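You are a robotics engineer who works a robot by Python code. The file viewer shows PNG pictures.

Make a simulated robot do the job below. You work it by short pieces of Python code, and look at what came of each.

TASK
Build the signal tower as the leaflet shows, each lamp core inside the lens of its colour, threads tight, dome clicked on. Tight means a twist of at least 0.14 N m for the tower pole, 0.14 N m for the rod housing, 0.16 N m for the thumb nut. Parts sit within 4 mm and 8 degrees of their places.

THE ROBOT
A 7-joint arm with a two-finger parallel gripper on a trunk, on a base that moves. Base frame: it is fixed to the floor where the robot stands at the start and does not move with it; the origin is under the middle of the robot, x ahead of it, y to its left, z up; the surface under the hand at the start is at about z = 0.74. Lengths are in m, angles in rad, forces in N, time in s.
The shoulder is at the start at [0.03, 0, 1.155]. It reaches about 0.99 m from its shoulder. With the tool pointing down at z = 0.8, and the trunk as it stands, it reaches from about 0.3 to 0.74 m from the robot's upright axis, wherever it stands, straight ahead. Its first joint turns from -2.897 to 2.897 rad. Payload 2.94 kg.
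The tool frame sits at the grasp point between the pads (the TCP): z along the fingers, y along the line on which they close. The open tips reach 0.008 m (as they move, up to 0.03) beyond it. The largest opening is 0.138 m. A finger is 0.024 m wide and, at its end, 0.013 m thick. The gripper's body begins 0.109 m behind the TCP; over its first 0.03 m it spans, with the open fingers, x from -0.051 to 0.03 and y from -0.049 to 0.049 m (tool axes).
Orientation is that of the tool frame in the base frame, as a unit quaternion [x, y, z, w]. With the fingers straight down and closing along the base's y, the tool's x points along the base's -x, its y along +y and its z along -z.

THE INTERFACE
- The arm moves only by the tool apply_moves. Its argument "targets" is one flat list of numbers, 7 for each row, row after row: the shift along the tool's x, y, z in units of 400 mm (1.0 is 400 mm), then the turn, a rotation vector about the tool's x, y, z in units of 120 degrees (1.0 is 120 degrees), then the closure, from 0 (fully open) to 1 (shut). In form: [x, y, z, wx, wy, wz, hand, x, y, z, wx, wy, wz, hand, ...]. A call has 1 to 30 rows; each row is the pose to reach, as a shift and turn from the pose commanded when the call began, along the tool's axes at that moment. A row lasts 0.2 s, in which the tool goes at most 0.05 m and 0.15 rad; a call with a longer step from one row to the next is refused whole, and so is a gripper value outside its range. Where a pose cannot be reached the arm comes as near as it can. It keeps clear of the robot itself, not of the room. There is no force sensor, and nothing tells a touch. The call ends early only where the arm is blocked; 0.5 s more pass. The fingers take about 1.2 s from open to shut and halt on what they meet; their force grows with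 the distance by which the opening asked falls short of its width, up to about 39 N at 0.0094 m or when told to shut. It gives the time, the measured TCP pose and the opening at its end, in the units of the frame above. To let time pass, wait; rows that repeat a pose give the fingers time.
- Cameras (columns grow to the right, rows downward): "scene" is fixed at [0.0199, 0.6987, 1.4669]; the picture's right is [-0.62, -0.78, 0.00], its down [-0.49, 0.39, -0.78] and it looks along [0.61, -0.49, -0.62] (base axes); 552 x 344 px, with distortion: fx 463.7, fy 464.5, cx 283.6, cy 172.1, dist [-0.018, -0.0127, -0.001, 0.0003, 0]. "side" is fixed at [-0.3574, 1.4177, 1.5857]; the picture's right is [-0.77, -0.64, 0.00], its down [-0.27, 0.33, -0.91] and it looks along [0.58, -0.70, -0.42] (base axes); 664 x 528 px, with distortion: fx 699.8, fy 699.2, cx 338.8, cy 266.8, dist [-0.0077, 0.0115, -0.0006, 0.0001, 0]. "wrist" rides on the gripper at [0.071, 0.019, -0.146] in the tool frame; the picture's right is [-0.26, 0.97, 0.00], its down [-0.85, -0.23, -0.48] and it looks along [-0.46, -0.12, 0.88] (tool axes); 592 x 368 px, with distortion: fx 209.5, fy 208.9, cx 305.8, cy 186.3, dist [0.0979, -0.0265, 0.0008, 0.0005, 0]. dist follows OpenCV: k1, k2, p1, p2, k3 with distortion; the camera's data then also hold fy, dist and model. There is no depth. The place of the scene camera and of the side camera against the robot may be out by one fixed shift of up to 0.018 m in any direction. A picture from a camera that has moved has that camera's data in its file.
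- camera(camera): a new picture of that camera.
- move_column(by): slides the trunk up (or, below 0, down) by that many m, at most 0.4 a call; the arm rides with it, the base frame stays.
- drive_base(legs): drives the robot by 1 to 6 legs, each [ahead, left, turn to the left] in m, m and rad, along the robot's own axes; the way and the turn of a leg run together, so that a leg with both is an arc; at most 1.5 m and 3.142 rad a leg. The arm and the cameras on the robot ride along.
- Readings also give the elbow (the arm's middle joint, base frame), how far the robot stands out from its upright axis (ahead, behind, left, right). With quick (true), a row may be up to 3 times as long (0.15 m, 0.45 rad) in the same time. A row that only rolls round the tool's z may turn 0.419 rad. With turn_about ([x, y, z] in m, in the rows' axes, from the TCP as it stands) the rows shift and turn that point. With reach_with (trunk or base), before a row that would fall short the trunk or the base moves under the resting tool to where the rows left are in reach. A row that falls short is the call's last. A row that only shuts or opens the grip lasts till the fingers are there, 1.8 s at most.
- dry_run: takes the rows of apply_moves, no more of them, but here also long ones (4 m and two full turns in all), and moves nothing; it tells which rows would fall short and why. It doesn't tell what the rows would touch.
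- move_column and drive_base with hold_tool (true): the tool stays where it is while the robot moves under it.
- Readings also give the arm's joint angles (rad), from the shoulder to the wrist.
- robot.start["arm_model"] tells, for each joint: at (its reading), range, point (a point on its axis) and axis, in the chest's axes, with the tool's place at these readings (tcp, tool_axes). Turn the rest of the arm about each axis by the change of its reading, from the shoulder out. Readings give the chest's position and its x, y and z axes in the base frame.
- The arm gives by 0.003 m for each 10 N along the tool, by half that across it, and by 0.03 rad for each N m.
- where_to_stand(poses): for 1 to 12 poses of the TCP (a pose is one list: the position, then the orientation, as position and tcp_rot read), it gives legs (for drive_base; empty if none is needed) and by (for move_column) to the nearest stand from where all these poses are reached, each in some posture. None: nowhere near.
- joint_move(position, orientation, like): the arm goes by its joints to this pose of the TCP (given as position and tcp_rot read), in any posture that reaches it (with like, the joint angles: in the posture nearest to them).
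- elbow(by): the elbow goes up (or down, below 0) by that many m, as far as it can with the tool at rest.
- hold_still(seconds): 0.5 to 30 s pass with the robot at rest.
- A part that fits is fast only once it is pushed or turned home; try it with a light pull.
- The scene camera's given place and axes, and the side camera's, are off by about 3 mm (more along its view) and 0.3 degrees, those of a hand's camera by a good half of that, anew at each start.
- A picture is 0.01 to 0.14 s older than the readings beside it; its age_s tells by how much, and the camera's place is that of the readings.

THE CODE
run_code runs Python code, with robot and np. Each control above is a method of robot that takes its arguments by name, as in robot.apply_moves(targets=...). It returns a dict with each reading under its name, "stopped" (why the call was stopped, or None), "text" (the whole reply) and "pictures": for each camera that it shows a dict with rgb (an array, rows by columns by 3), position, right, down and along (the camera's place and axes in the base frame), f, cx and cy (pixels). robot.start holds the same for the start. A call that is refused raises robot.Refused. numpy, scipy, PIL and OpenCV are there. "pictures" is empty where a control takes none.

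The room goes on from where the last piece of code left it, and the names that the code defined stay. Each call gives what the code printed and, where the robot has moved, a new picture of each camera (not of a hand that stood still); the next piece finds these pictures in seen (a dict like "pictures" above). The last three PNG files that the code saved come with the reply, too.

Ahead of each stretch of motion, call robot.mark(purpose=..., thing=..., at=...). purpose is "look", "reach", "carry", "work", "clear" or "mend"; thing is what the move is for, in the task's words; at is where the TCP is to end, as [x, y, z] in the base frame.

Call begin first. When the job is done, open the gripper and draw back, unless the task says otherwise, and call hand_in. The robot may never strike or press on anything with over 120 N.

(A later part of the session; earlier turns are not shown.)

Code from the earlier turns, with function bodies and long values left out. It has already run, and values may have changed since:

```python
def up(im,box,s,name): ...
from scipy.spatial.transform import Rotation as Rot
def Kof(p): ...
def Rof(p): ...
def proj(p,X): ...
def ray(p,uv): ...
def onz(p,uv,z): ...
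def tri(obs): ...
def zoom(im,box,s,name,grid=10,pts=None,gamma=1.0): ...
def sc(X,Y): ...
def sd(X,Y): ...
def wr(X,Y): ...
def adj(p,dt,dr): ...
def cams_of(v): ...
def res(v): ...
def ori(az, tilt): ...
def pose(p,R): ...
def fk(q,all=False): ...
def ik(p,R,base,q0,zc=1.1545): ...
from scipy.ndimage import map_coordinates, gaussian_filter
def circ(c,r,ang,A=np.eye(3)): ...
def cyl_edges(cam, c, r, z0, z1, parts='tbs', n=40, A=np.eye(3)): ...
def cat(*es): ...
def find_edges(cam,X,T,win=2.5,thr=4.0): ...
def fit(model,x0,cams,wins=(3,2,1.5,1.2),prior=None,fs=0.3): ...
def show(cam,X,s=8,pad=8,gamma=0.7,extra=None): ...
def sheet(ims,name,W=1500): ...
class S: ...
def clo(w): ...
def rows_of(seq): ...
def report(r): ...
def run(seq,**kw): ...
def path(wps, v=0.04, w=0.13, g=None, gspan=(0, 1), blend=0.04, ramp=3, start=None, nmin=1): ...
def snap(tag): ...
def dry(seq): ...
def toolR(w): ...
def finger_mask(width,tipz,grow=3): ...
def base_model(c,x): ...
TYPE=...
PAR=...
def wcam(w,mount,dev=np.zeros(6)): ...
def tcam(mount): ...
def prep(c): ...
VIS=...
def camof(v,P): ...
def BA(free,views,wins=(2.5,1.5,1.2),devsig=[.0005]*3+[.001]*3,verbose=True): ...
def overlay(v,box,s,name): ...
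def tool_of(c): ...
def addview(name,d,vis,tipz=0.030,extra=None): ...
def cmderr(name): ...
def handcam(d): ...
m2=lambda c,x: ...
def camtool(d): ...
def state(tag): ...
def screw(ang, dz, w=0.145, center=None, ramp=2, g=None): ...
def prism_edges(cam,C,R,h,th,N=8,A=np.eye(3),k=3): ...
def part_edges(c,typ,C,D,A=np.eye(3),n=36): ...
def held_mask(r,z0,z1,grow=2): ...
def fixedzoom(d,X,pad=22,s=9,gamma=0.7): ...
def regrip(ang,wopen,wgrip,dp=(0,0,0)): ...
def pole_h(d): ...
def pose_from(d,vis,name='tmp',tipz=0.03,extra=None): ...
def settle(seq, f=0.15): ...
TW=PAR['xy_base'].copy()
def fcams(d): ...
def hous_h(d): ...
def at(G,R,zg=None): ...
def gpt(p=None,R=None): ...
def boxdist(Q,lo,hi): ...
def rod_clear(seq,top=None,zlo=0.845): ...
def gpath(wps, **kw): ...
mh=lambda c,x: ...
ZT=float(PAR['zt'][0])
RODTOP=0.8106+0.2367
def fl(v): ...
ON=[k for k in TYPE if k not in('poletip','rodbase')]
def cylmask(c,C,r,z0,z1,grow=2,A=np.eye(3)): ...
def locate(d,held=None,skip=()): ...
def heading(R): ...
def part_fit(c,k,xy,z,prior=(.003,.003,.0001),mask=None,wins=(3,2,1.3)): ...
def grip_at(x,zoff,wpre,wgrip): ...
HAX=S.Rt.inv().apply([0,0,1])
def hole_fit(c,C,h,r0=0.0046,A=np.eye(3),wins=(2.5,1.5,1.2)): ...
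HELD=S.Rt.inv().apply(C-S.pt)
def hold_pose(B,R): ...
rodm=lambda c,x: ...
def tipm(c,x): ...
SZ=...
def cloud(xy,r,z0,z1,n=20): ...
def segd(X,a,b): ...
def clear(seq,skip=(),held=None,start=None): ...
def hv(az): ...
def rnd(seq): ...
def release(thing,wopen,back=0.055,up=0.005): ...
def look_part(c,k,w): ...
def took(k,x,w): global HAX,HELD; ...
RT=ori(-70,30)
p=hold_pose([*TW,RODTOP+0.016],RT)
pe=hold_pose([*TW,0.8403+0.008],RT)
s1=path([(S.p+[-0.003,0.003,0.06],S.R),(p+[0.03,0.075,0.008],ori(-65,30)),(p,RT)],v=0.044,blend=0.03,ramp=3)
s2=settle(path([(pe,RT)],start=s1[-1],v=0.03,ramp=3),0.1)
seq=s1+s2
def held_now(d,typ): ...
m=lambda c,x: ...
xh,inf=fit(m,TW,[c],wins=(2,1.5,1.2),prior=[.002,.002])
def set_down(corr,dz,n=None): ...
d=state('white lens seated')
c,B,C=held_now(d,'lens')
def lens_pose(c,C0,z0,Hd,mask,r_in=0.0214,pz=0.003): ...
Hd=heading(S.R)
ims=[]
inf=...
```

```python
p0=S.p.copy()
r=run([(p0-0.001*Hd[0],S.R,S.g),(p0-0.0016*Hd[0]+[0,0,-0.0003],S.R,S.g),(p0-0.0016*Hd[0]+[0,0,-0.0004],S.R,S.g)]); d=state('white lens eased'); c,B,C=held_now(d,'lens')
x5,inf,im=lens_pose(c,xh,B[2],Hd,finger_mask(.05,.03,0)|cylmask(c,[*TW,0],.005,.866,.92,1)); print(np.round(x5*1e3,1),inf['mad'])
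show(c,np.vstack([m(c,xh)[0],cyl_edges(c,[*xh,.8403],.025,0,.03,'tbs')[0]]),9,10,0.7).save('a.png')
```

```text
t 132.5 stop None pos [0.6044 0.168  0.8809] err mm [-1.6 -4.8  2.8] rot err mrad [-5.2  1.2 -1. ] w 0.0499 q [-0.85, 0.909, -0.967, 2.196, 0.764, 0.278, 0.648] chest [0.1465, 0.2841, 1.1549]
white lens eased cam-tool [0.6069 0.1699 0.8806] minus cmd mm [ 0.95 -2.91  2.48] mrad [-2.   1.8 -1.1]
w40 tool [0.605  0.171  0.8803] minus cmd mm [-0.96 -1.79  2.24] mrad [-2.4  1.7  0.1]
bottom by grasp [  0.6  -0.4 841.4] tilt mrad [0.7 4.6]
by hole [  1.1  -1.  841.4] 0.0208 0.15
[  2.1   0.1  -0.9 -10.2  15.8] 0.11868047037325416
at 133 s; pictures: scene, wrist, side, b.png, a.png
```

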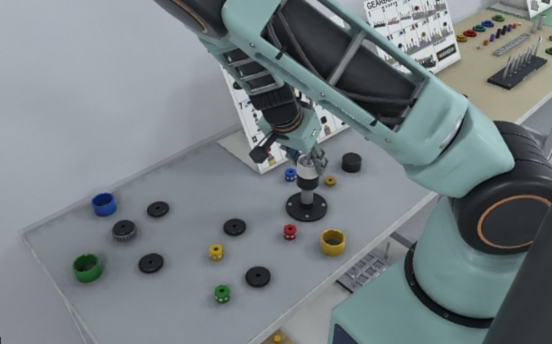

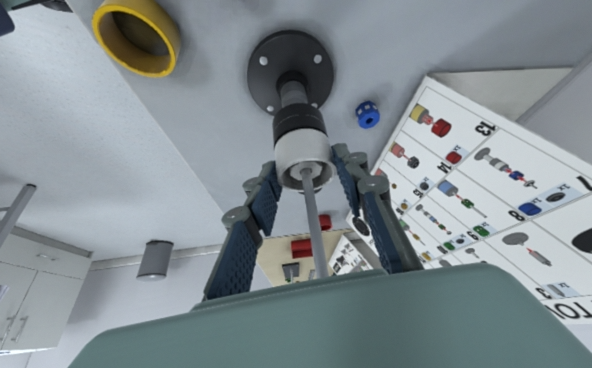

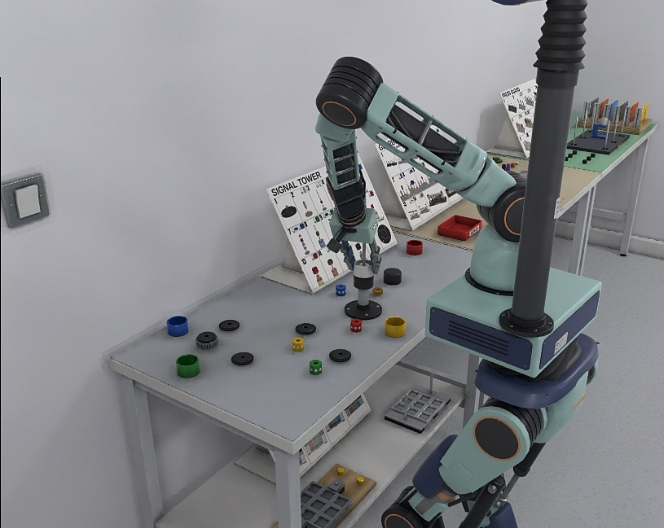

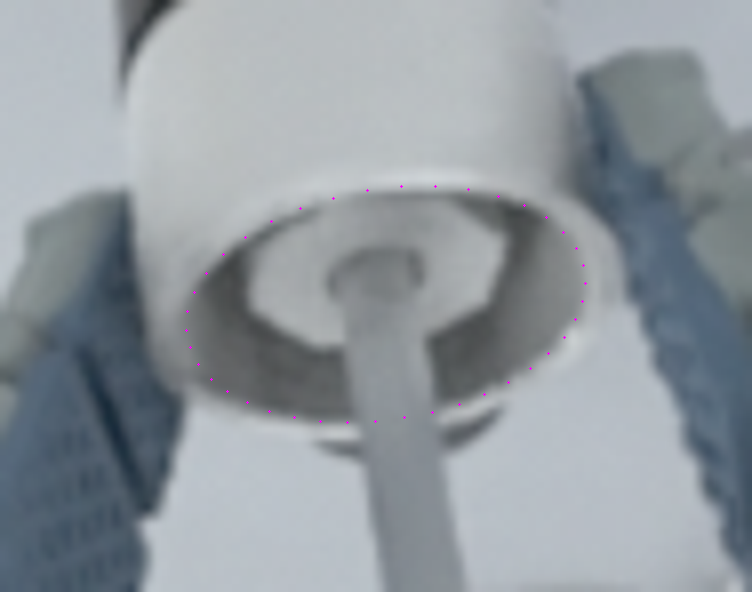

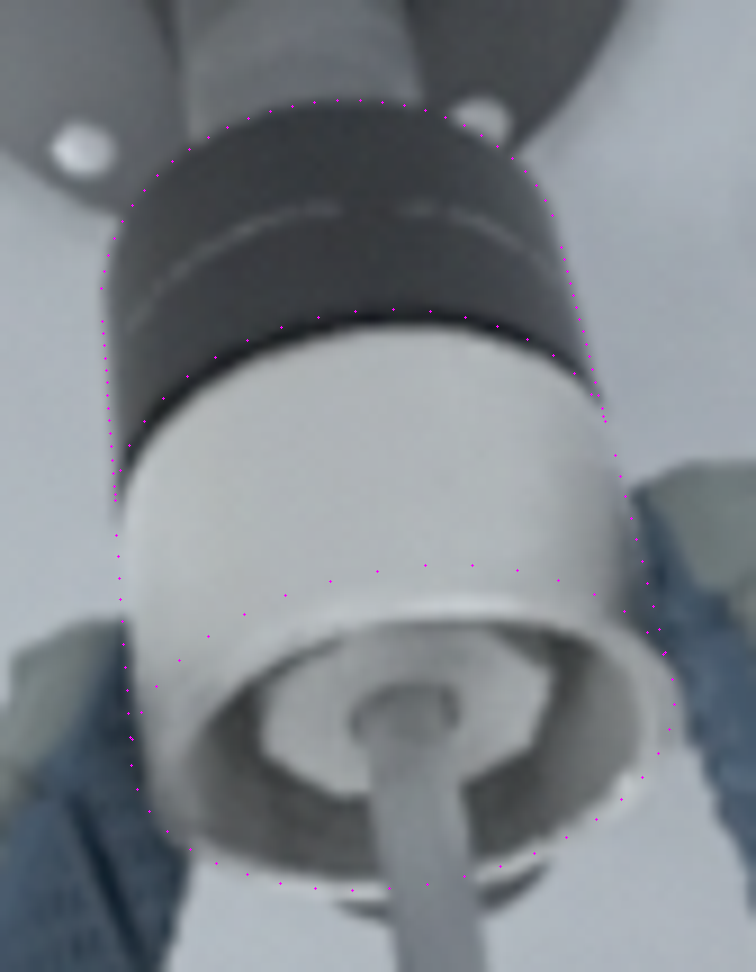

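```python
r=run([(S.p,S.R,clo(0.064))]); d=state('white lens let go'); c=locate(d,held=(np.r_[TW,.8403],.025,.03))
x5,inf,im=lens_pose(c,xh,0.8403,Hd,finger_mask(.064,.03,0)|cylmask(c,[*TW,0],.005,.866,.92,1)); print(np.round(x5*1e3,1),inf['mad'])
show(c,np.vstack([m(c,xh)[0],cyl_edges(c,[*xh,.8403],.025,0,.03,'tbs')[0]]),9,10,0.7).save('a.png')
```

```text
t 133.3 stop None pos [0.6046 0.1694 0.8766] err mm [-1.4 -3.4 -1.5] rot err mrad [-5.6  1.5  0.6] w 0.0639 q [-0.85, 0.913, -0.96, 2.197, 0.77, 0.271, 0.649] chest [0.147, 0.2844, 1.1542]
white lens let go cam-tool [0.6071 0.171  0.8777] minus cmd mm [ 1.18 -1.81 -0.38] mrad [-3.   1.6 -1.7]
w41 tool [0.6052 0.172  0.8769] minus cmd mm [-0.8  -0.74 -1.18] mrad [-3.7  2.  -0.6]
[  1.7   0.3  -0.6  -5.8 -22.8] 0.13102208660479256
at 133 s; pictures: scene, wrist, side, a.png
```

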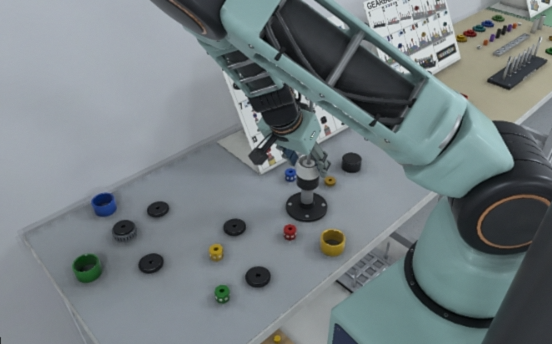

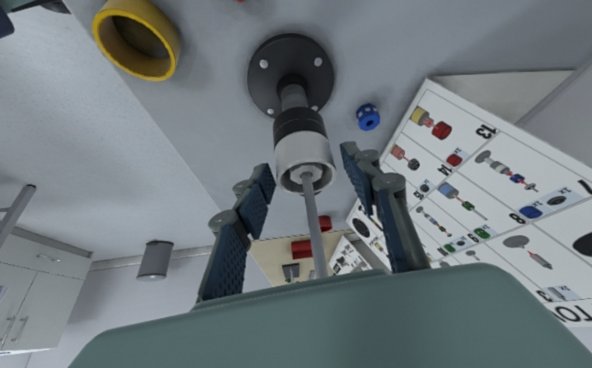

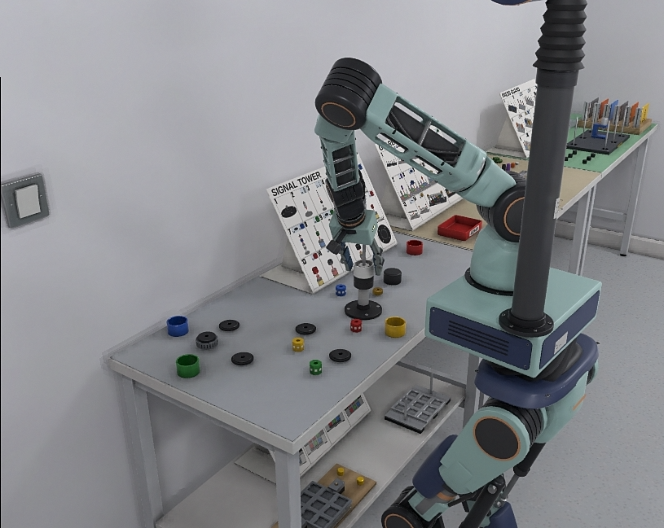

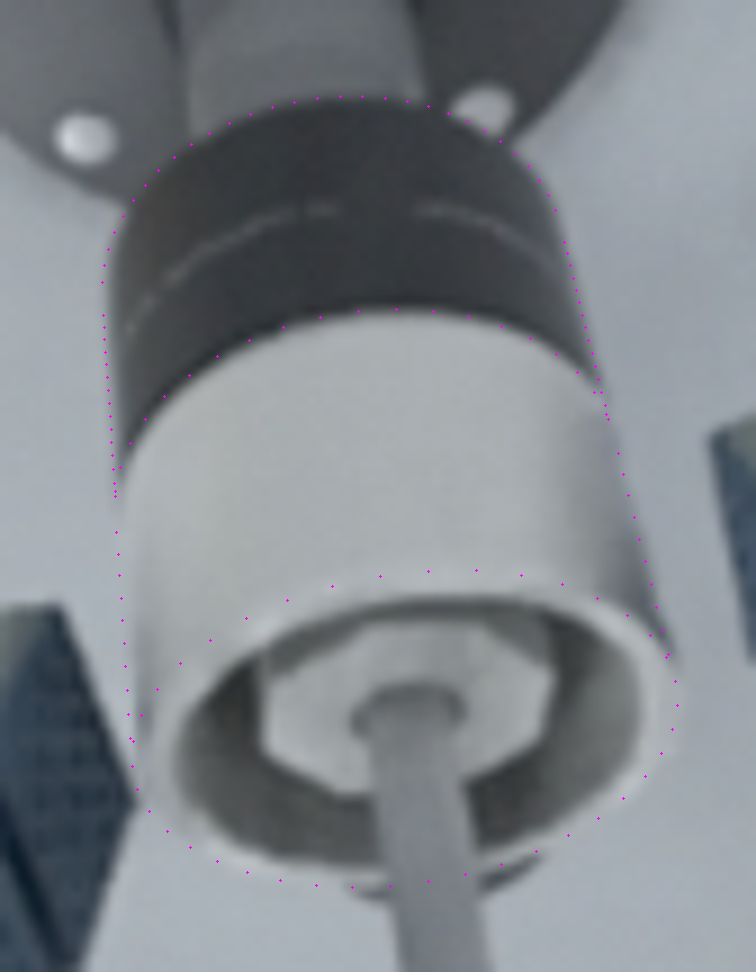

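```python
S.top=0.8703; S.core=0
f=heading(S.R)[0]; p=S.p-0.06*f+[0,0,0.004]; robot.mark(purpose='clear',thing='white lens',at=fl(p))
k='d1'; R=ori(-58,30); G=np.r_[PAR['xy_'+k]+[0.001,0.0005],ZT+0.0235]
r=run(path([(p,S.R)],v=0.03,ramp=2))
seq=settle(gpath([(G+[-0.01,0.0,0.06],R),(G,R)],v=0.04,g=clo(0.07),blend=0.03),0.1)
clear(seq,skip=[k]); dry(seq)
robot.mark(purpose='reach',thing='separator disc',at=fl(at(G,R)))
r=run(seq); d=state('at disc 1'); c=locate(d); x=look_part(c,k,0.07)
```

```text
t 134.6 stop None pos [0.5843 0.2264 0.8824] err mm [-1.1 -2.8  0.3] rot err mrad [-5.6  1.5  0.6] w 0.0639 q [-1.077, 0.948, -1.04, 2.243, 0.785, 0.356, 0.775] chest [0.147, 0.2842, 1.1538]
rows 8 clear mm: [('tower', 'fing', np.float64(26.5), 0.0)]
every row is in reach
t 136.9 stop None pos [0.6495 0.3366 0.7737] err mm [-0.4 -2.5 -0.4] rot err mrad [5.8 4.9 1.4] w 0.0697 q [-1.08, 1.22, -0.826, 1.941, 0.885, 0.323, 0.833] chest [0.1475, 0.2852, 1.156]
at disc 1 cam-tool [0.6498 0.3369 0.7738] minus cmd mm [-0.17 -2.23 -0.32] mrad [ 3.5  4.4 -0.7]
w42 tool [0.6492 0.3388 0.7728] minus cmd mm [-0.76 -0.38 -1.25] mrad [3.2 5.5 0.4]
vs map mm [ 0.8 -1.6] 0.08
part - G (fwd,left,up) mm [  1.8  -0.4 -23.6]
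at 137 s; pictures: scene, wrist, side, b.png
```

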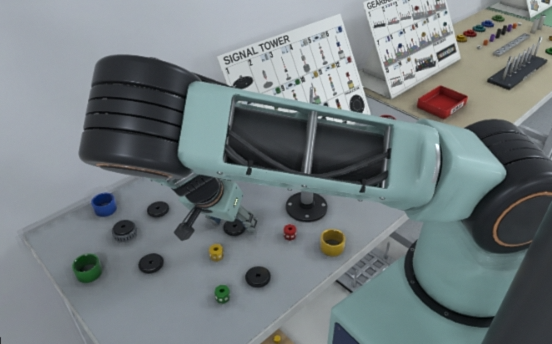

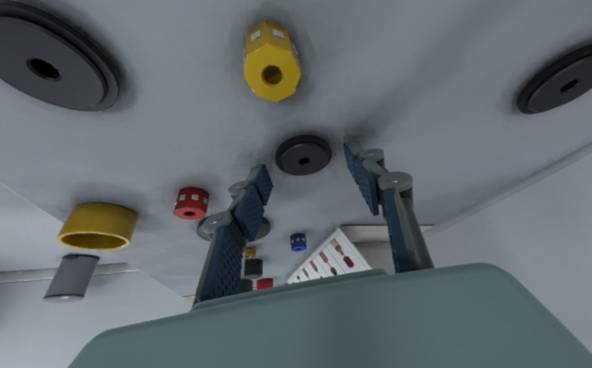

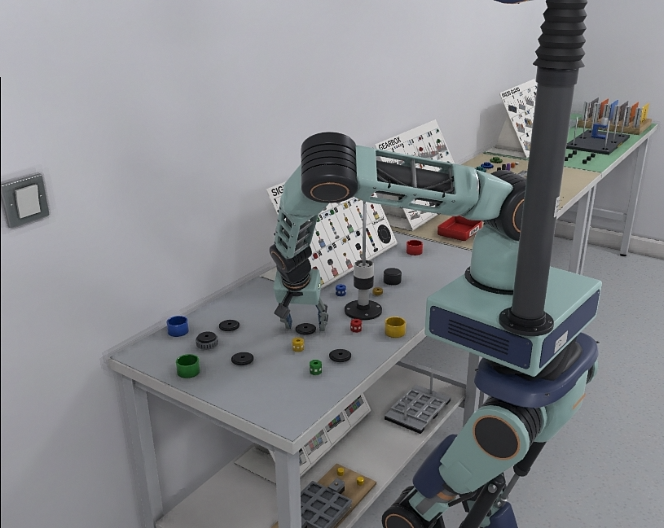

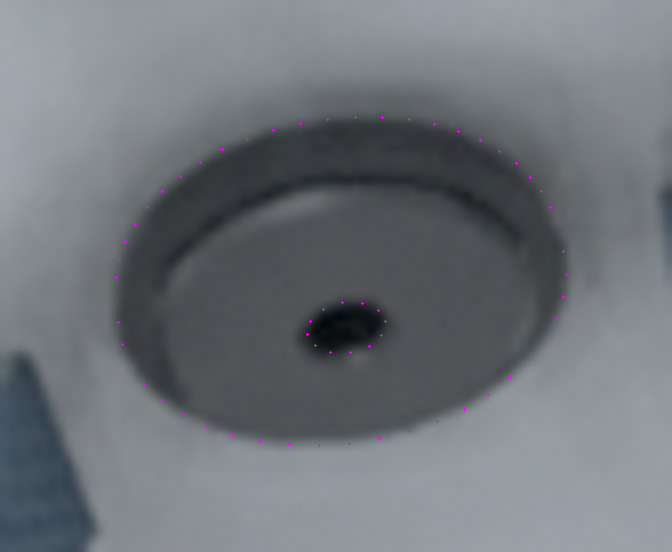

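```python
def fit(model,x0,cams,wins=(3,2,1.5,1.2),prior=None,fs=0.3):
    x0=np.array(x0,float); x=x0.copy(); Pw=np.zeros(len(x)) if prior is None else (0.5/np.array(prior))**2
    for win in wins:
        M=[find_edges(c,*model(c,x),win) for c in cams]
        f=lambda x: np.concatenate([((proj(c,model(c,x)[0])-m)*n).sum(1)*w for c,(m,n,w) in zip(cams,M)])
        for it in range(5):
            r=f(x); J=np.array([(f(x+1e-6*e)-r)/1e-6 for e in np.eye(len(x))]).T; wt=1/(1+(r/(fs*max(1,win/1.5)))**2) if it else 1/(1+(r/win)**2)
            H=J.T@(J*wt[:,None])+np.diag(Pw+1e-6); x=x-np.linalg.solve(H,J.T@(r*wt)+Pw*(x-x0))
    r=f(x); r=r[r!=0]
    return x,dict(n=len(r),mad=float(np.median(np.abs(r))),sd=np.sqrt(np.diag(np.linalg.inv(H)))*0.3,M=M)
def part_fit(c,k,xy,z,mask=None,wins=(3,2,1.3)):
    c=dict(c); c['mask']=mask
    m=lambda c,x: part_edges(c,TYPE[k],[x[0],x[1],z],PAR[TYPE[k]])
    x,inf=fit(m,xy,[c],wins=wins,prior=[.005,.005]); return np.r_[x,z],inf,show(c,m(c,x)[0],8,14,0.6)
x=look_part(c,k,0.07)
dG=np.r_[x[:2],ZT+0.0212]-gpt(S.pt,S.Rt); print(dG)
p=S.p+dG; r=run([(p,S.R,clo(0.062)),(p,S.R,clo(0.044))]); d=took(k,x,0.05)
zoom(d['wrist']['rgb'],(245,115,370,215),9,'a.png',10,gamma=0.6)
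```

```text
vs map mm [ 0.2 -0.3] 0.28
part - G (fwd,left,up) mm [  0.4  -0.2 -22.2]
[-0.     -0.0005 -0.001 ]
t 137.6 stop None pos [0.6497 0.3365 0.7738] err mm [-0.2 -2.2  0.7] rot err mrad [-0.2  1.  -1.4] w 0.0493 q [-1.084, 1.223, -0.827, 1.941, 0.885, 0.319, 0.836] chest [0.1474, 0.2852, 1.156]
d1 gripped cam-tool [0.6514 0.3376 0.7737] minus cmd mm [ 1.49 -1.13  0.67] mrad [-1.1 -1.3  0.4]
w43 tool [0.6502 0.3382 0.7731] minus cmd mm [ 0.25 -0.47  0.  ] mrad [ 1.   0.6 -4.3]
part - G (fwd,left,up) mm [  0.3   0.3 -22.5] r 0.0042 0.08
at 138 s; pictures: scene, wrist, side, b.png, a.png
```

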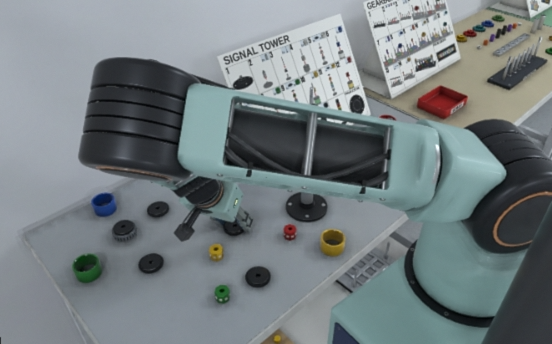

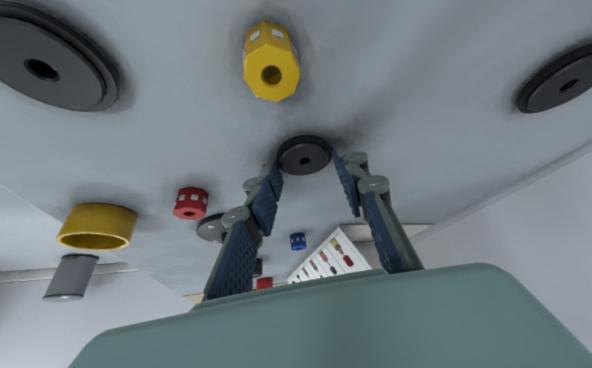

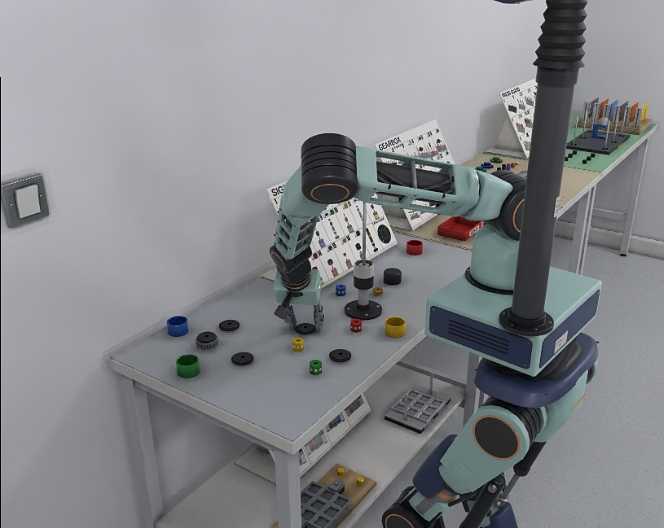

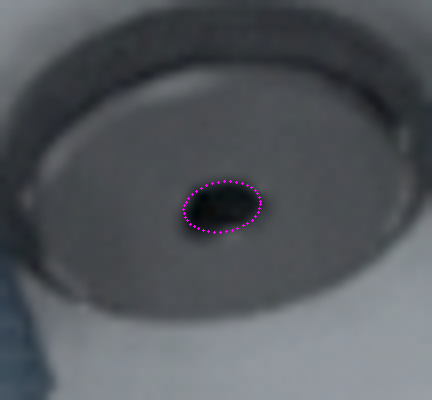

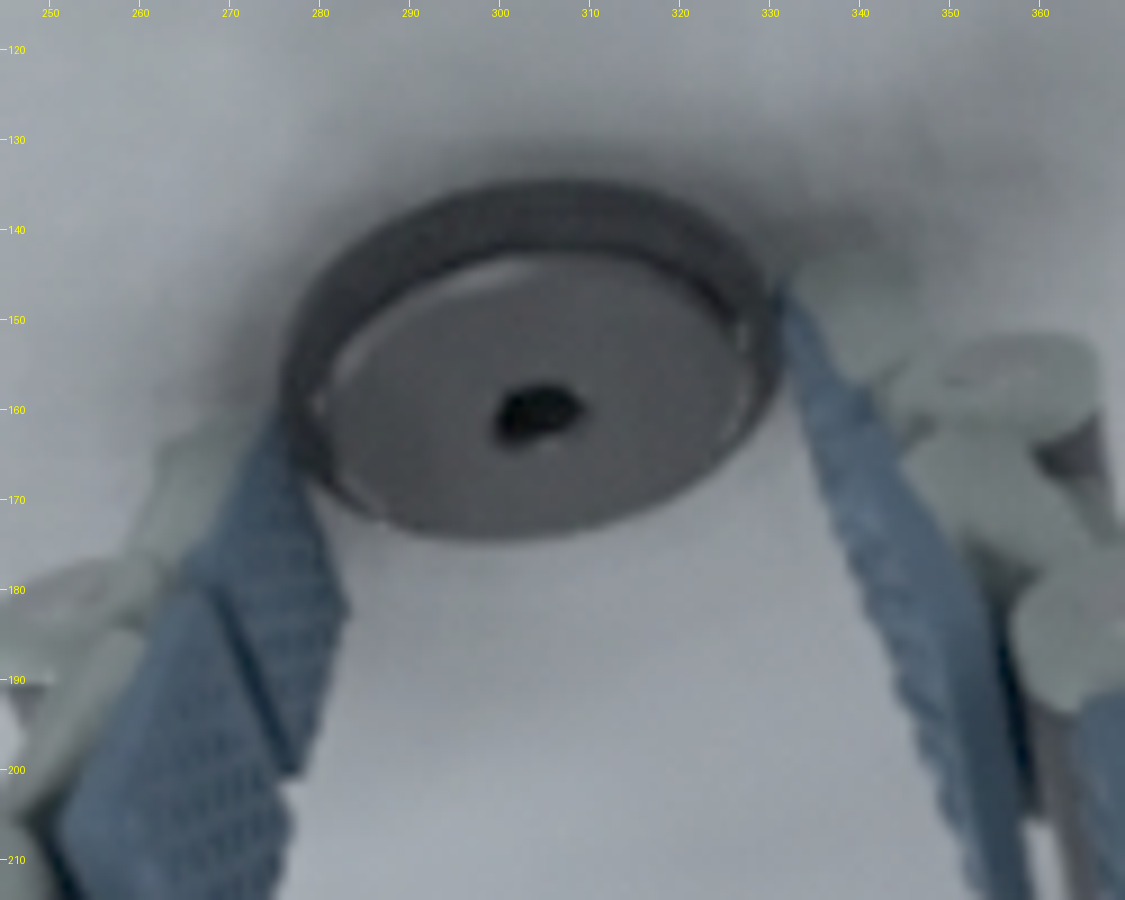

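```python
t=handcam(d); A=np.array([np.cross([0,1,0],HAX),[0,1,0],HAX]).T
pts=[]
for sg in(-1,1):
    pts+=[HELD+A@[0,sg*.0248,z] for z in np.linspace(.003,.007,5)]
    pts+=[[x_,sg*.0247,.030] for x_ in np.linspace(-.012,.012,13)]+[[.012,sg*.0247,z] for z in np.linspace(0,.03,16)]
uv=proj(t,pts)
sheet([zoom(t['rgb'],(262,142,296,192),18,None,10,uv,0.55),zoom(t['rgb'],(316,132,350,182),18,None,10,uv,0.55)],'a.png')
print(HELD+HAX*.003,HELD+HAX*.007)
```

```text
[0.0094 0.0003 0.0321] [0.0074 0.0003 0.0286]
at 138 s; pictures: a.png
```

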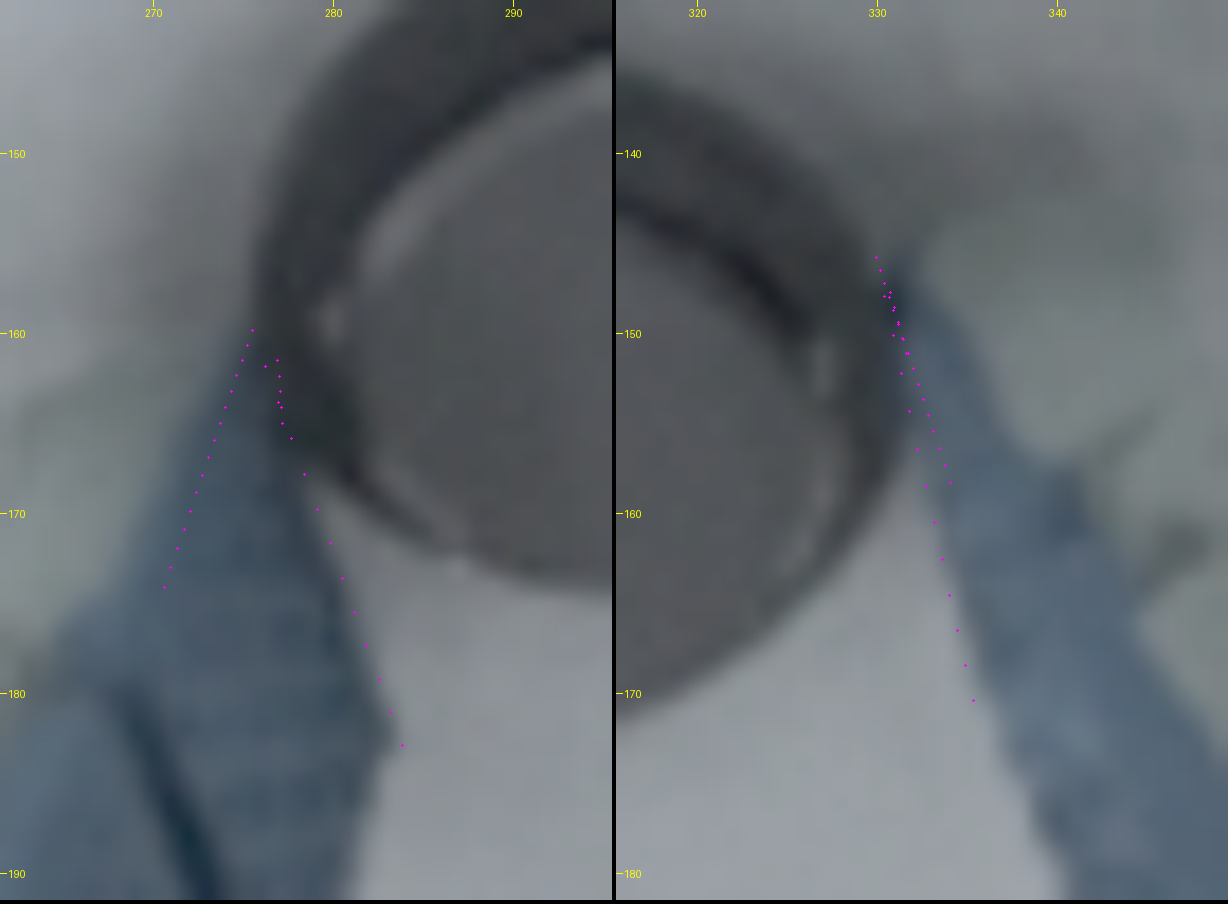

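```python
ON.append(k); f=heading(S.R)[0]
p=S.p+0.0012*f+[0,0,-0.0018]
r=run([(S.p,S.R,clo(0.056)),(p,S.R,clo(0.056)),(p,S.R,clo(0.044))]); d=took(k,x,0.05)
A=np.array([np.cross([0,1,0],HAX),[0,1,0],HAX]).T; print(HELD+HAX*.003,HELD+HAX*.007)
```

```text
t 138.8 stop None pos [0.6506 0.3338 0.7715] err mm [ 0.  -3.9  0.2] rot err mrad [-1.8 -0.9 -0.4] w 0.0493 q [-1.079, 1.227, -0.824, 1.939, 0.887, 0.314, 0.834] chest [0.1472, 0.2851, 1.1561]
d1 gripped cam-tool [0.6511 0.334  0.7724] minus cmd mm [ 0.58 -3.64  1.1 ] mrad [-1.4  0.6  0.5]
w44 tool [0.6511 0.3334 0.7716] minus cmd mm [ 0.57 -4.26  0.29] mrad [ 2.8  0.6 -0.2]
part - G (fwd,left,up) mm [ -1.2   0.2 -21. ] r 0.0043 0.11
[0.0099 0.0001 0.03  ] [0.008  0.0001 0.0265]
at 139 s; pictures: scene, wrist, side, b.png
```

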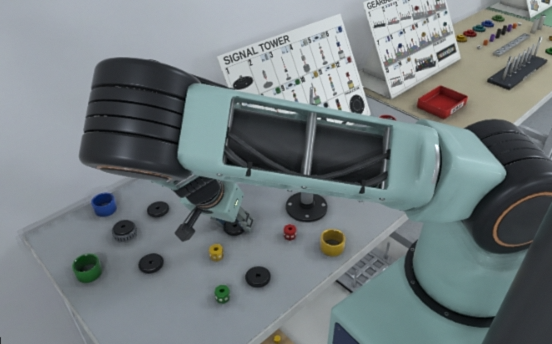

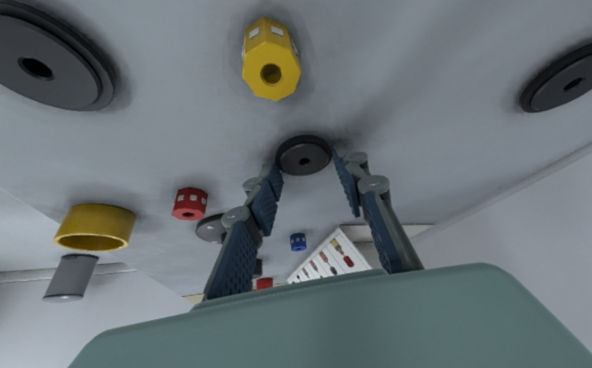

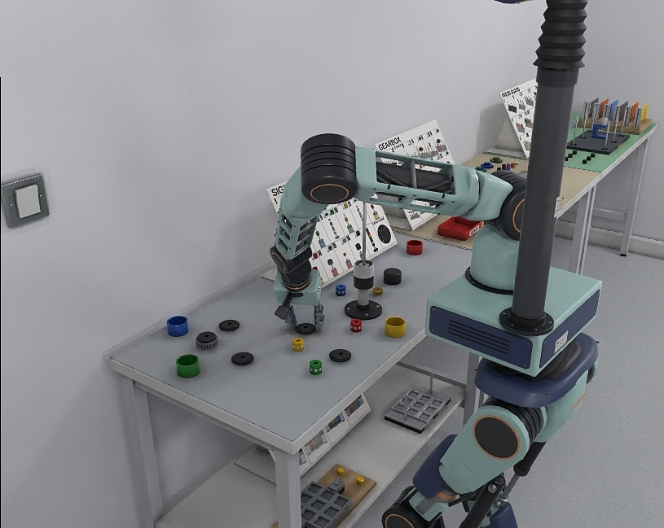

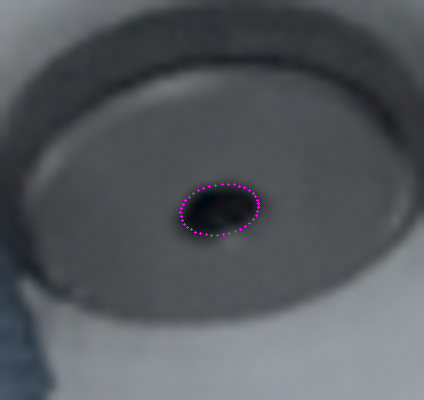

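```python
def inhand_free(d,typ,H0,AX,w,tilt=False):
    t=handcam(d); t['mask']=finger_mask(w,.03,1); A0=np.array([np.cross([0,1,0],AX),[0,1,0],AX]).T
    def m(c,x):
        A=A0@Rot.from_rotvec([0,x[3] if tilt else 0,0]).as_matrix()
        return part_edges(c,typ,H0+A0@x[:3],PAR[typ],A,60)
    x,inf=fit(m,[0,0,0,0],[t],wins=(2,1.5,1.2),prior=[.01,.01,.01,.2]); return np.round(x*1e3,2),round(inf['mad'],2)
for nm,dd in(('w42',S.pics[-3]),('w43',S.pics[-2]),('w44',S.pics[-1])):
    pt,Rt=tool_of(camof(nm,PAR)); C,_,_,_=hole_fit(camof(nm,PAR),[*PAR['xy_d1'],ZT],.0095); H0=Rt.inv().apply(C-pt)
    print(nm,np.round((C[:2]-PAR['xy_d1'])*1e3,1),H0,inhand_free(dd,'disc',H0,Rt.inv().apply([0,0,1]),dd['r']['gripper_width']),inhand_free(dd,'disc',H0,Rt.inv().apply([0,0,1]),dd['r']['gripper_width'],True))
overlay('w44',(0,0,592,300),2.5,'a.png')
```

```text
w42 [-0.2 -0. ] [ 0.011  -0.0003  0.0343] (array([ 2.02, -0.01, -1.54,  0.  ]), 0.07) (array([ 1.55,  0.06, -1.17,  6.25]), 0.07)
w43 [ 1.6 -0.6] [0.0109 0.0003 0.0347] (array([ 2.46, -0.32, -1.87,  0.  ]), 0.08) (array([ 2.53, -0.33, -1.93, -0.85]), 0.08)
w44 [ 1.7 -4.1] [0.0114 0.0001 0.0326] (array([ 2.43, -0.31, -1.81,  0.  ]), 0.1) (array([ 2.64, -0.34, -1.98, -2.37]), 0.11)
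at 139 s; pictures: a.png
```

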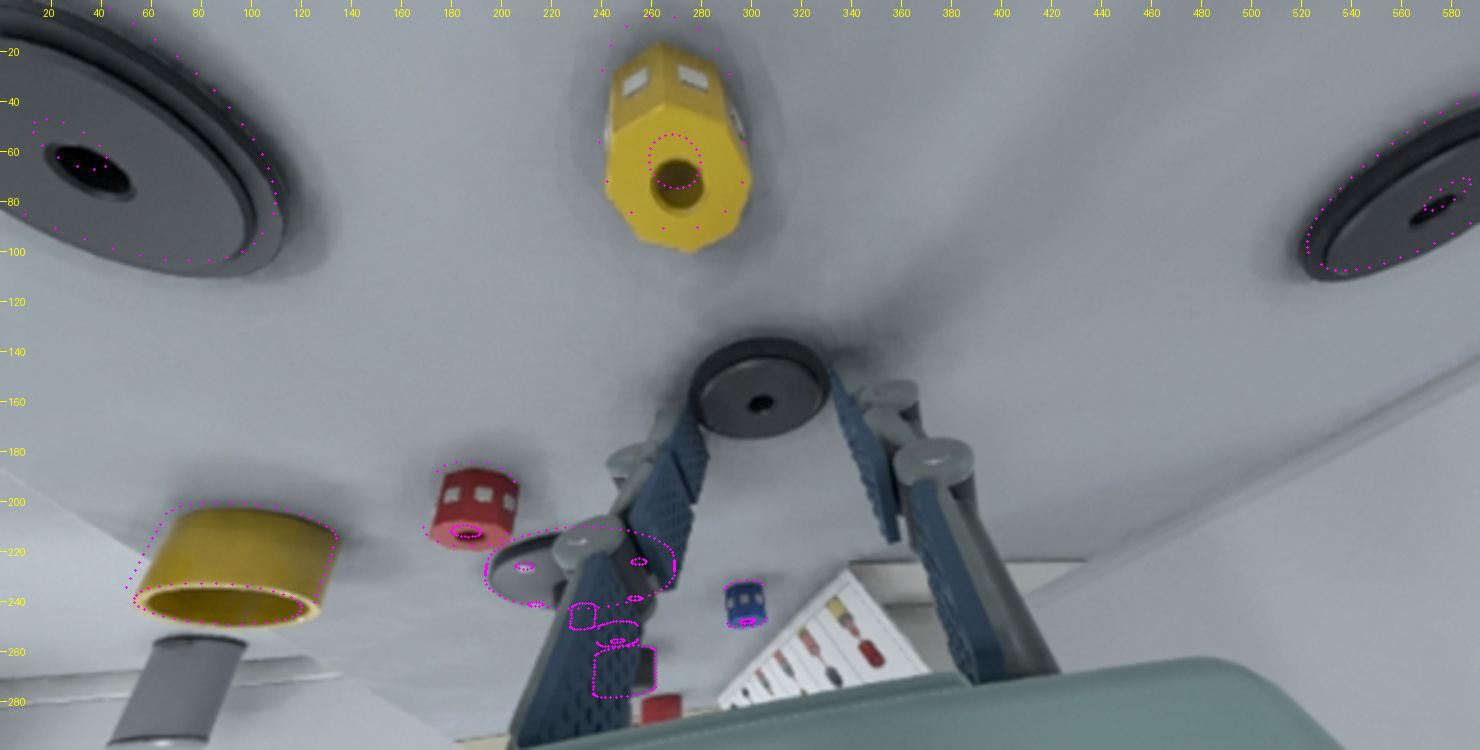

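```python
def coarse(name,rng=0.005,step=0.001):
    c=camof(name,PAR); E=[part_edges(c,TYPE[k],[*PAR['xy_'+k],ZT],PAR[TYPE[k]]) for k in VIS[name]]
    X,T=cat(*E); uv=proj(c,X); t=proj(c,X+1e-4*T)-uv; t/=np.linalg.norm(t,axis=1,keepdims=True)+1e-12; nr=np.c_[-t[:,1],t[:,0]]
    ok=(uv[:,0]>3)&(uv[:,0]<588)&(uv[:,1]>3)&(uv[:,1]<364); ok[ok]&=~c['mask'][uv[ok,1].round().astype(int),uv[ok,0].round().astype(int)]
    X,uv,nr=X[ok],uv[ok],nr[ok]
    J=np.stack([(proj(c,X-1e-4*e)-uv)/1e-4 for e in np.eye(3)],-1)
    im=np.stack([gaussian_filter(a,0.7) for a in c['_f']]); gy,gx=np.gradient(im,axis=(1,2))
    g=np.arange(-rng,rng+1e-9,step); D=np.array(np.meshgrid(g,g,g)).reshape(3,-1).T
    P_=uv[None]+np.einsum('nij,kj->kni',J,D); co=[P_[...,1],P_[...,0]]
    s2=sum((map_coordinates(gx[i],co,order=1)*nr[:,0]+map_coordinates(gy[i],co,order=1)*nr[:,1])**2 for i in range(3))
    sc_=np.minimum(np.sqrt(s2),25).mean(1)-0.02*((D/0.002)**2).sum(1); PAR[name][:3]+=D[sc_.argmax()]
def locate(d,held=None,skip=()):
    S.n+=1; name='w%d'%S.n; c=wcam(d['wrist'],PAR['mount']); p,R=tool_of(c)
    ex=cylmask(c,[*TW,0],.0145,0.761,0.812)|cylmask(c,[*TW,0],.026,0.81,S.top)
    for z in np.arange(S.top,RODTOP,0.02): ex|=cylmask(c,[*TW,0],.005,z,min(z+0.02,RODTOP))
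    if held is not None: ex|=cylmask(c,held[0],held[1]+0.002,0,held[2])
    vis=[]
    for k in ON:
        if k in skip: continue
        X=np.r_[PAR['xy_'+k],ZT+0.012]; Xc=Rof(c)@(X-c['position'])
        if Xc[2]>0.03 and np.hypot(*Xc[:2])/Xc[2]<1.6 and np.linalg.norm(Xc)<0.62:
            u,v=proj(c,X)[0]
            if 5<u<587 and 5<v<330: vis.append(k)
    addview(name,d,vis,0.03,ex); coarse(name); BA([name],[name],wins=(3,2,1.5,1.2),devsig=[.0015]*3+[.002]*3,verbose=False)
    c=camof(name,PAR); r_=[]
    for k in vis:
        X,T=part_edges(c,TYPE[k],[*PAR['xy_'+k],ZT],PAR[TYPE[k]]); m_,n_,w_=find_edges(c,X,T,3); r_+=list(np.abs(((proj(c,X)-m_)*n_).sum(1))[w_>0])
    print('edges',len(r_),'median px',round(float(np.median(r_)),2),end=' ')
    pt,Rt=cmderr(name); S.v=name; S.pt,S.Rt=pt,Rt; return c
d=S.pics[-1]; c=locate(d,held=(np.r_[x[:2],ZT],.025,.01))
C,rr,mad,im=hole_fit(c,np.r_[x[:2],ZT],.0095); print(np.round((C[:2]-PAR['xy_d1'])*1e3,1),np.round(heading(S.Rt)@(C-gpt(S.pt,S.Rt))*1e3,1))
HELD=S.Rt.inv().apply(C-S.pt); HAX=S.Rt.inv().apply([0,0,1]); print(HELD,HAX,inhand_free(d,'disc',HELD,HAX,.0493))
overlay(S.v,(0,0,592,300),2.5,'a.png')
RT=ori(45,30); p=hold_pose([*TW,RODTOP+0.019],RT)+[0.0007,0.0015,0]
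seq=settle(path([(S.p+[0,0,0.06],S.R),(p+[0.03,0.11,-0.02],ori(-40,30)),(p+[0.008,0.04,0.018],ori(5,30)),(p+[0,0,0.015],ori(40,30)),(p,RT)],v=0.04,w=0.135,blend=0.03),0.1)
clear(seq,held=(.025,.01)); dry(seq)
print(np.round([np.r_[np.linalg.norm((q+R.apply(HELD))[:2]-TW),(q+R.apply(HELD))[2]-RODTOP] for q,R,g in seq],3).T)
```

```text
edges 274 median px 0.29 w45 tool [0.6499 0.3373 0.7713] minus cmd mm [-0.7  -0.4  -0.01] mrad [-0.8 -0.4 -0. ]
[ 0.3 -0.1] [ -1.4   0.2 -20.7]
[0.0116 0.0002 0.0322] [-0.5007 -0.0001 -0.8656] (array([ 2.46, -0.29, -1.82,  0.  ]), 0.09)
rows 22 clear mm: [('rod', 'held', np.float64(19.0), 22.0), ('rod', 'fing', np.float64(28.0), 22.0)]
every row is in reach
[[ 0.174  0.174  0.169  0.159  0.149  0.139  0.129  0.119  0.107  0.094  0.083  0.071  0.059  0.048  0.037  0.029  0.021  0.013  0.005  0.002  0.002
   0.002]
 [-0.297 -0.27  -0.232 -0.194 -0.156 -0.118 -0.08  -0.042 -0.005  0.007  0.013  0.019  0.026  0.032  0.036  0.036  0.036  0.035  0.033  0.027  0.02
   0.019]]
at 139 s; pictures: scene, wrist, side, a.png
```

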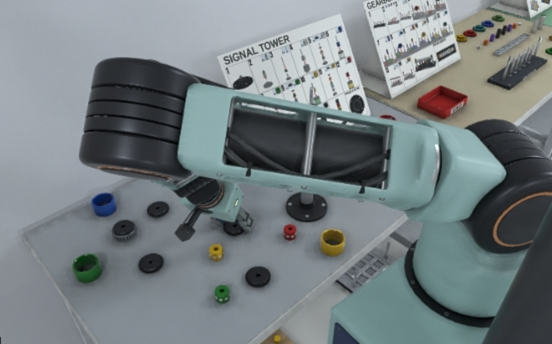

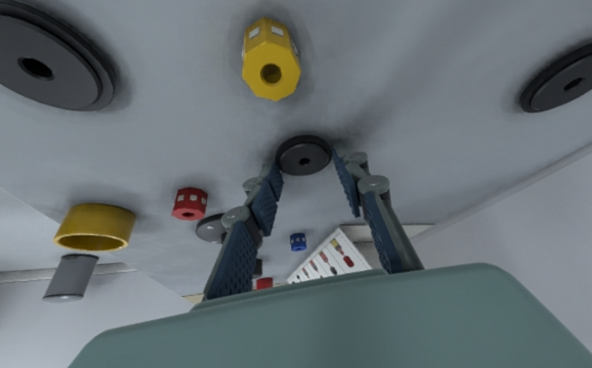

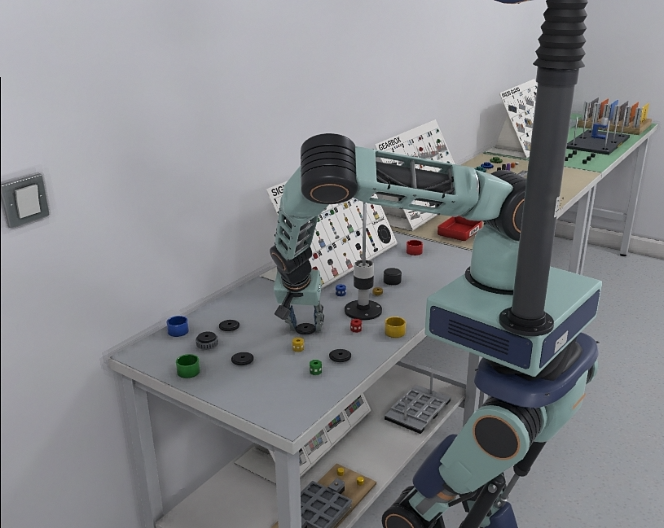

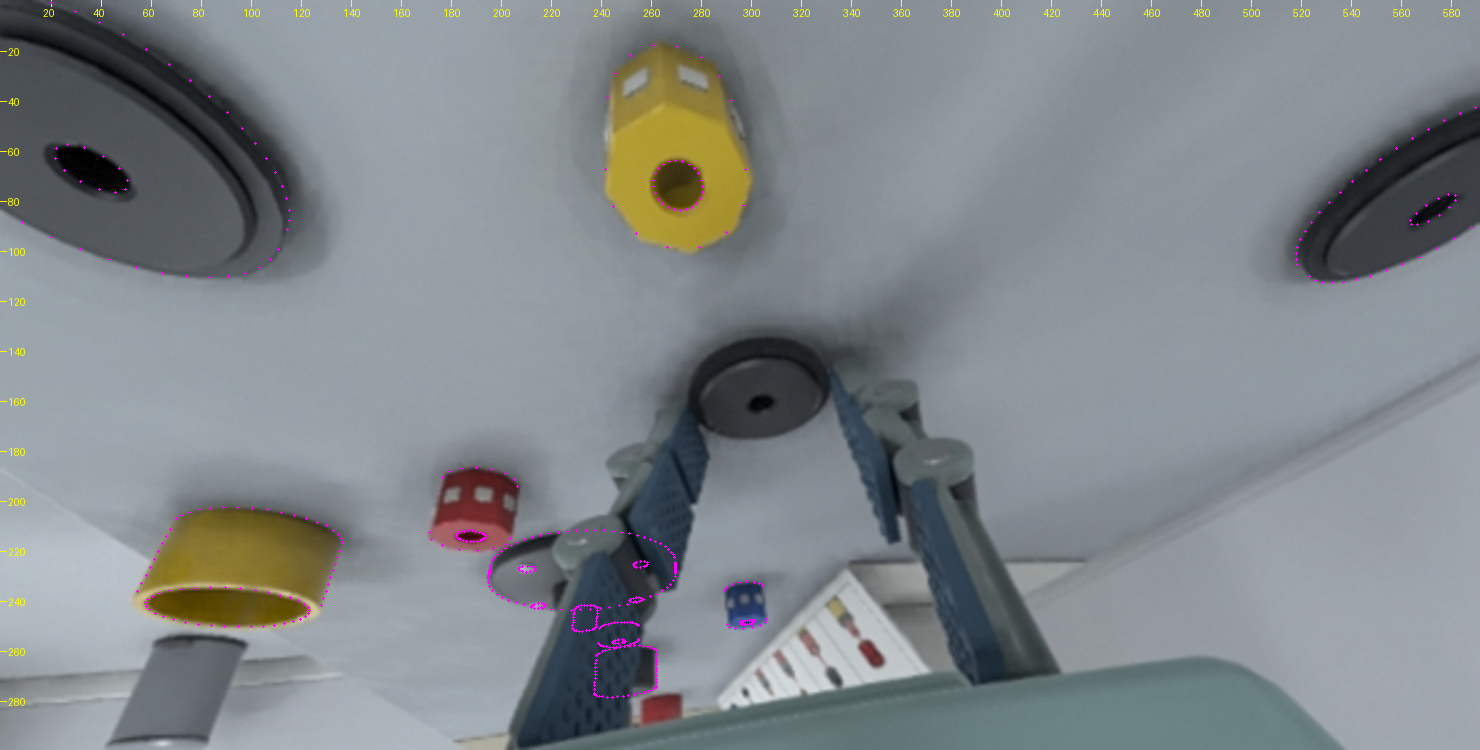

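```python
robot.mark(purpose='carry',thing='separator disc',at=fl(hold_pose([*TW,0.8673],RT)))
p=hold_pose([*TW,RODTOP+0.009],RT)+[0.0007,0.0015,0]
seq=settle(path([(S.p+[0,0,0.06],S.R),(p+[0.03,0.11,-0.01],ori(-40,30)),(p+[0.008,0.04,0.024],ori(5,30)),(p+[0,0,0.018],ori(42,30)),(p,RT)],v=0.04,w=0.135,blend=0.03),0.1)
clear(seq,held=(.025,.01))
r=run(seq); d=state('disc 1 over rod')
def over_rod(d,typ,w):
    c,B,C=held_now(d,typ); cc=dict(c); cc['mask']=cylmask(c,B,SZ[typ][0]+.001,0,SZ[typ][1])|finger_mask(w,.03,1)
    rodm=lambda c,x: cyl_edges(c,[x[0],x[1],RODTOP],.004,max(-0.08,S.top+0.03-RODTOP),-0.003,'s',120)
    Hd=heading(S.R); xr,inf=fit(lambda c,x: rodm(c,TW+x[0]*Hd[1,:2]),[0],[cc],wins=(1.5,1.2),prior=[.001]); xr=TW+xr[0]*Hd[1,:2]
    print('rod',np.round((xr-TW)*1e3,2),round(inf['mad'],2),inf['n'],'free in-hand',inhand_free(d,typ,HELD,HAX,w,True))
    show(c,np.vstack([rodm(c,xr)[0][::3],part_edges(c,typ,C,PAR[typ])[0]]),6,10,0.7).save('a.png')
    return c,B,C,xr
c,B,C,xr=over_rod(d,'disc',.0493)
```

```text
rows 22 clear mm: [('rod', 'held', np.float64(9.0), 22.0), ('rod', 'fing', np.float64(22.1), 22.0)]
t 144.6 stop None pos [0.6021 0.1601 1.0907] err mm [-1.2 -2.   0.7] rot err mrad [-2.2  2.3 -4.4] w 0.0493 q [-1.431, -1.045, -1.396, 2.035, -0.777, 1.016, -0.518] chest [0.1473, 0.2852, 1.155]
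disc 1 over rod cam-tool [0.6038 0.1627 1.0898] minus cmd mm [ 0.5   0.6  -0.13] mrad [-3.5  1.9 -3.5]
edges 204 median px 0.17 w46 tool [0.6024 0.161  1.0909] minus cmd mm [-0.92 -1.07  0.88] mrad [-3.2  2.8 -4.4]
bottom by grasp [  -0.3    0.3 1057.2] tilt mrad [3.5 3.8]
by hole [  -0.2    0.7 1057.2] 0.0044 0.17
rod [ 0.1 -0.1] 0.15 46 free in-hand (array([ 3.01, -0.28, -2.26, -1.31]), 0.06)
at 145 s; pictures: scene, wrist, side, b.png, a.png
```

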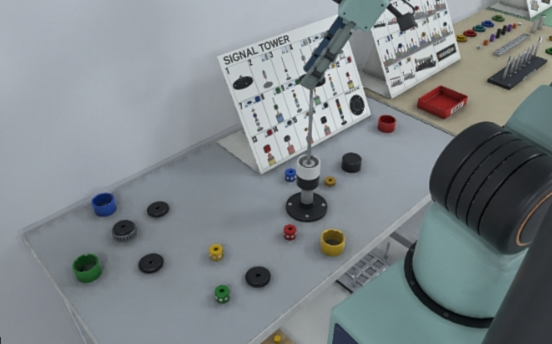

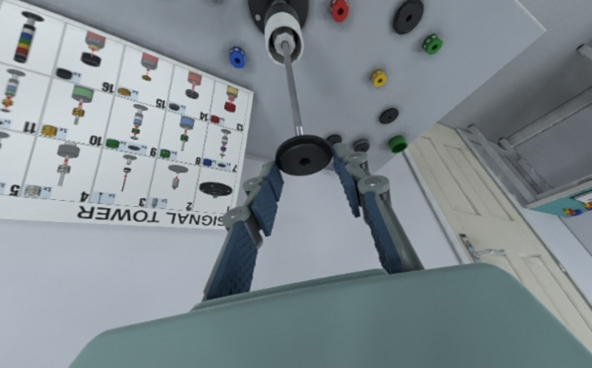

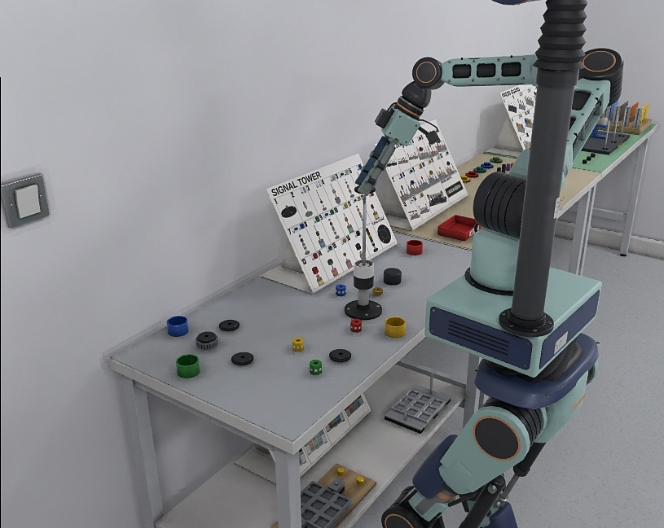

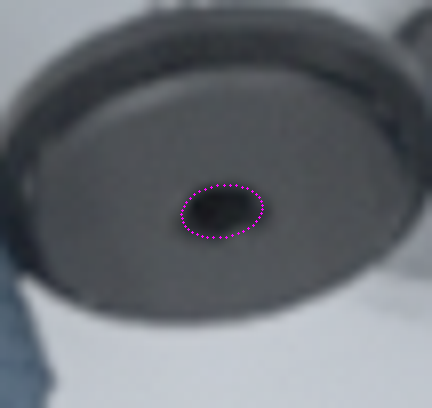

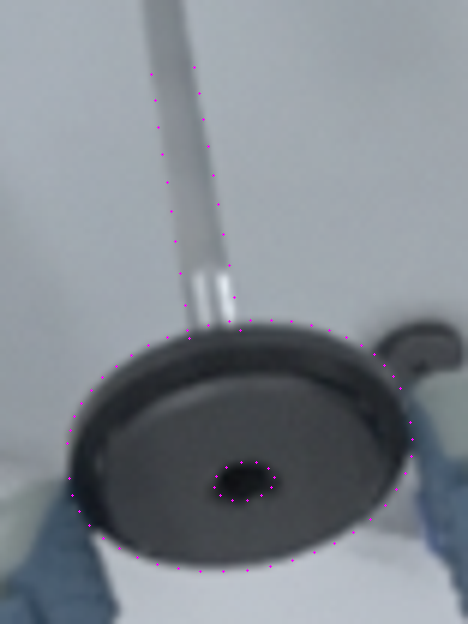

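```python
print(S.r['elbow']); dry(path([(S.p+[0,0,-0.19],S.R)],v=0.02))
def thread(corr,dz):
    p0=S.p.copy(); corr=np.r_[corr[:2],0]
    return run([(p0+corr+[0,0,dz*f],S.R,S.g) for f in(0.2,0.48,0.75,0.95,1.0)])
r=thread(xr-(B[:2]+C[:2])/2,RODTOP-0.006-B[2]); d=state('disc 1 on tip'); c,B,C=held_now(d,'disc'); print(inhand_free(d,'disc',HELD,HAX,.0493,True))
```

```text
[0.1668, -0.0248, 1.3376]
every row is in reach
t 145.8 stop None pos [0.6032 0.1588 1.0751] err mm [-0.4 -2.6  1. ] rot err mrad [-1.7  2.5 -6.2] w 0.0493 q [-1.436, -1.056, -1.429, 2.054, -0.799, 0.984, -0.52] chest [0.1471, 0.2852, 1.155]
disc 1 on tip cam-tool [0.602  0.1617 1.0754] minus cmd mm [-1.59  0.23  1.25] mrad [-2.5  3.2 -4.1]
edges 235 median px 0.19 w47 tool [0.6026 0.1603 1.0754] minus cmd mm [-1.06 -1.18  1.31] mrad [-2.1  3.  -5. ]
bottom by grasp [  -0.1   -0.4 1041.7] tilt mrad [3.7 2.6]
by hole [   0.     0.1 1041.7] 0.0043 0.1
(array([ 3.02, -0.25, -2.27, -1.02]), 0.05)
at 146 s; pictures: scene, wrist, side, b.png
```

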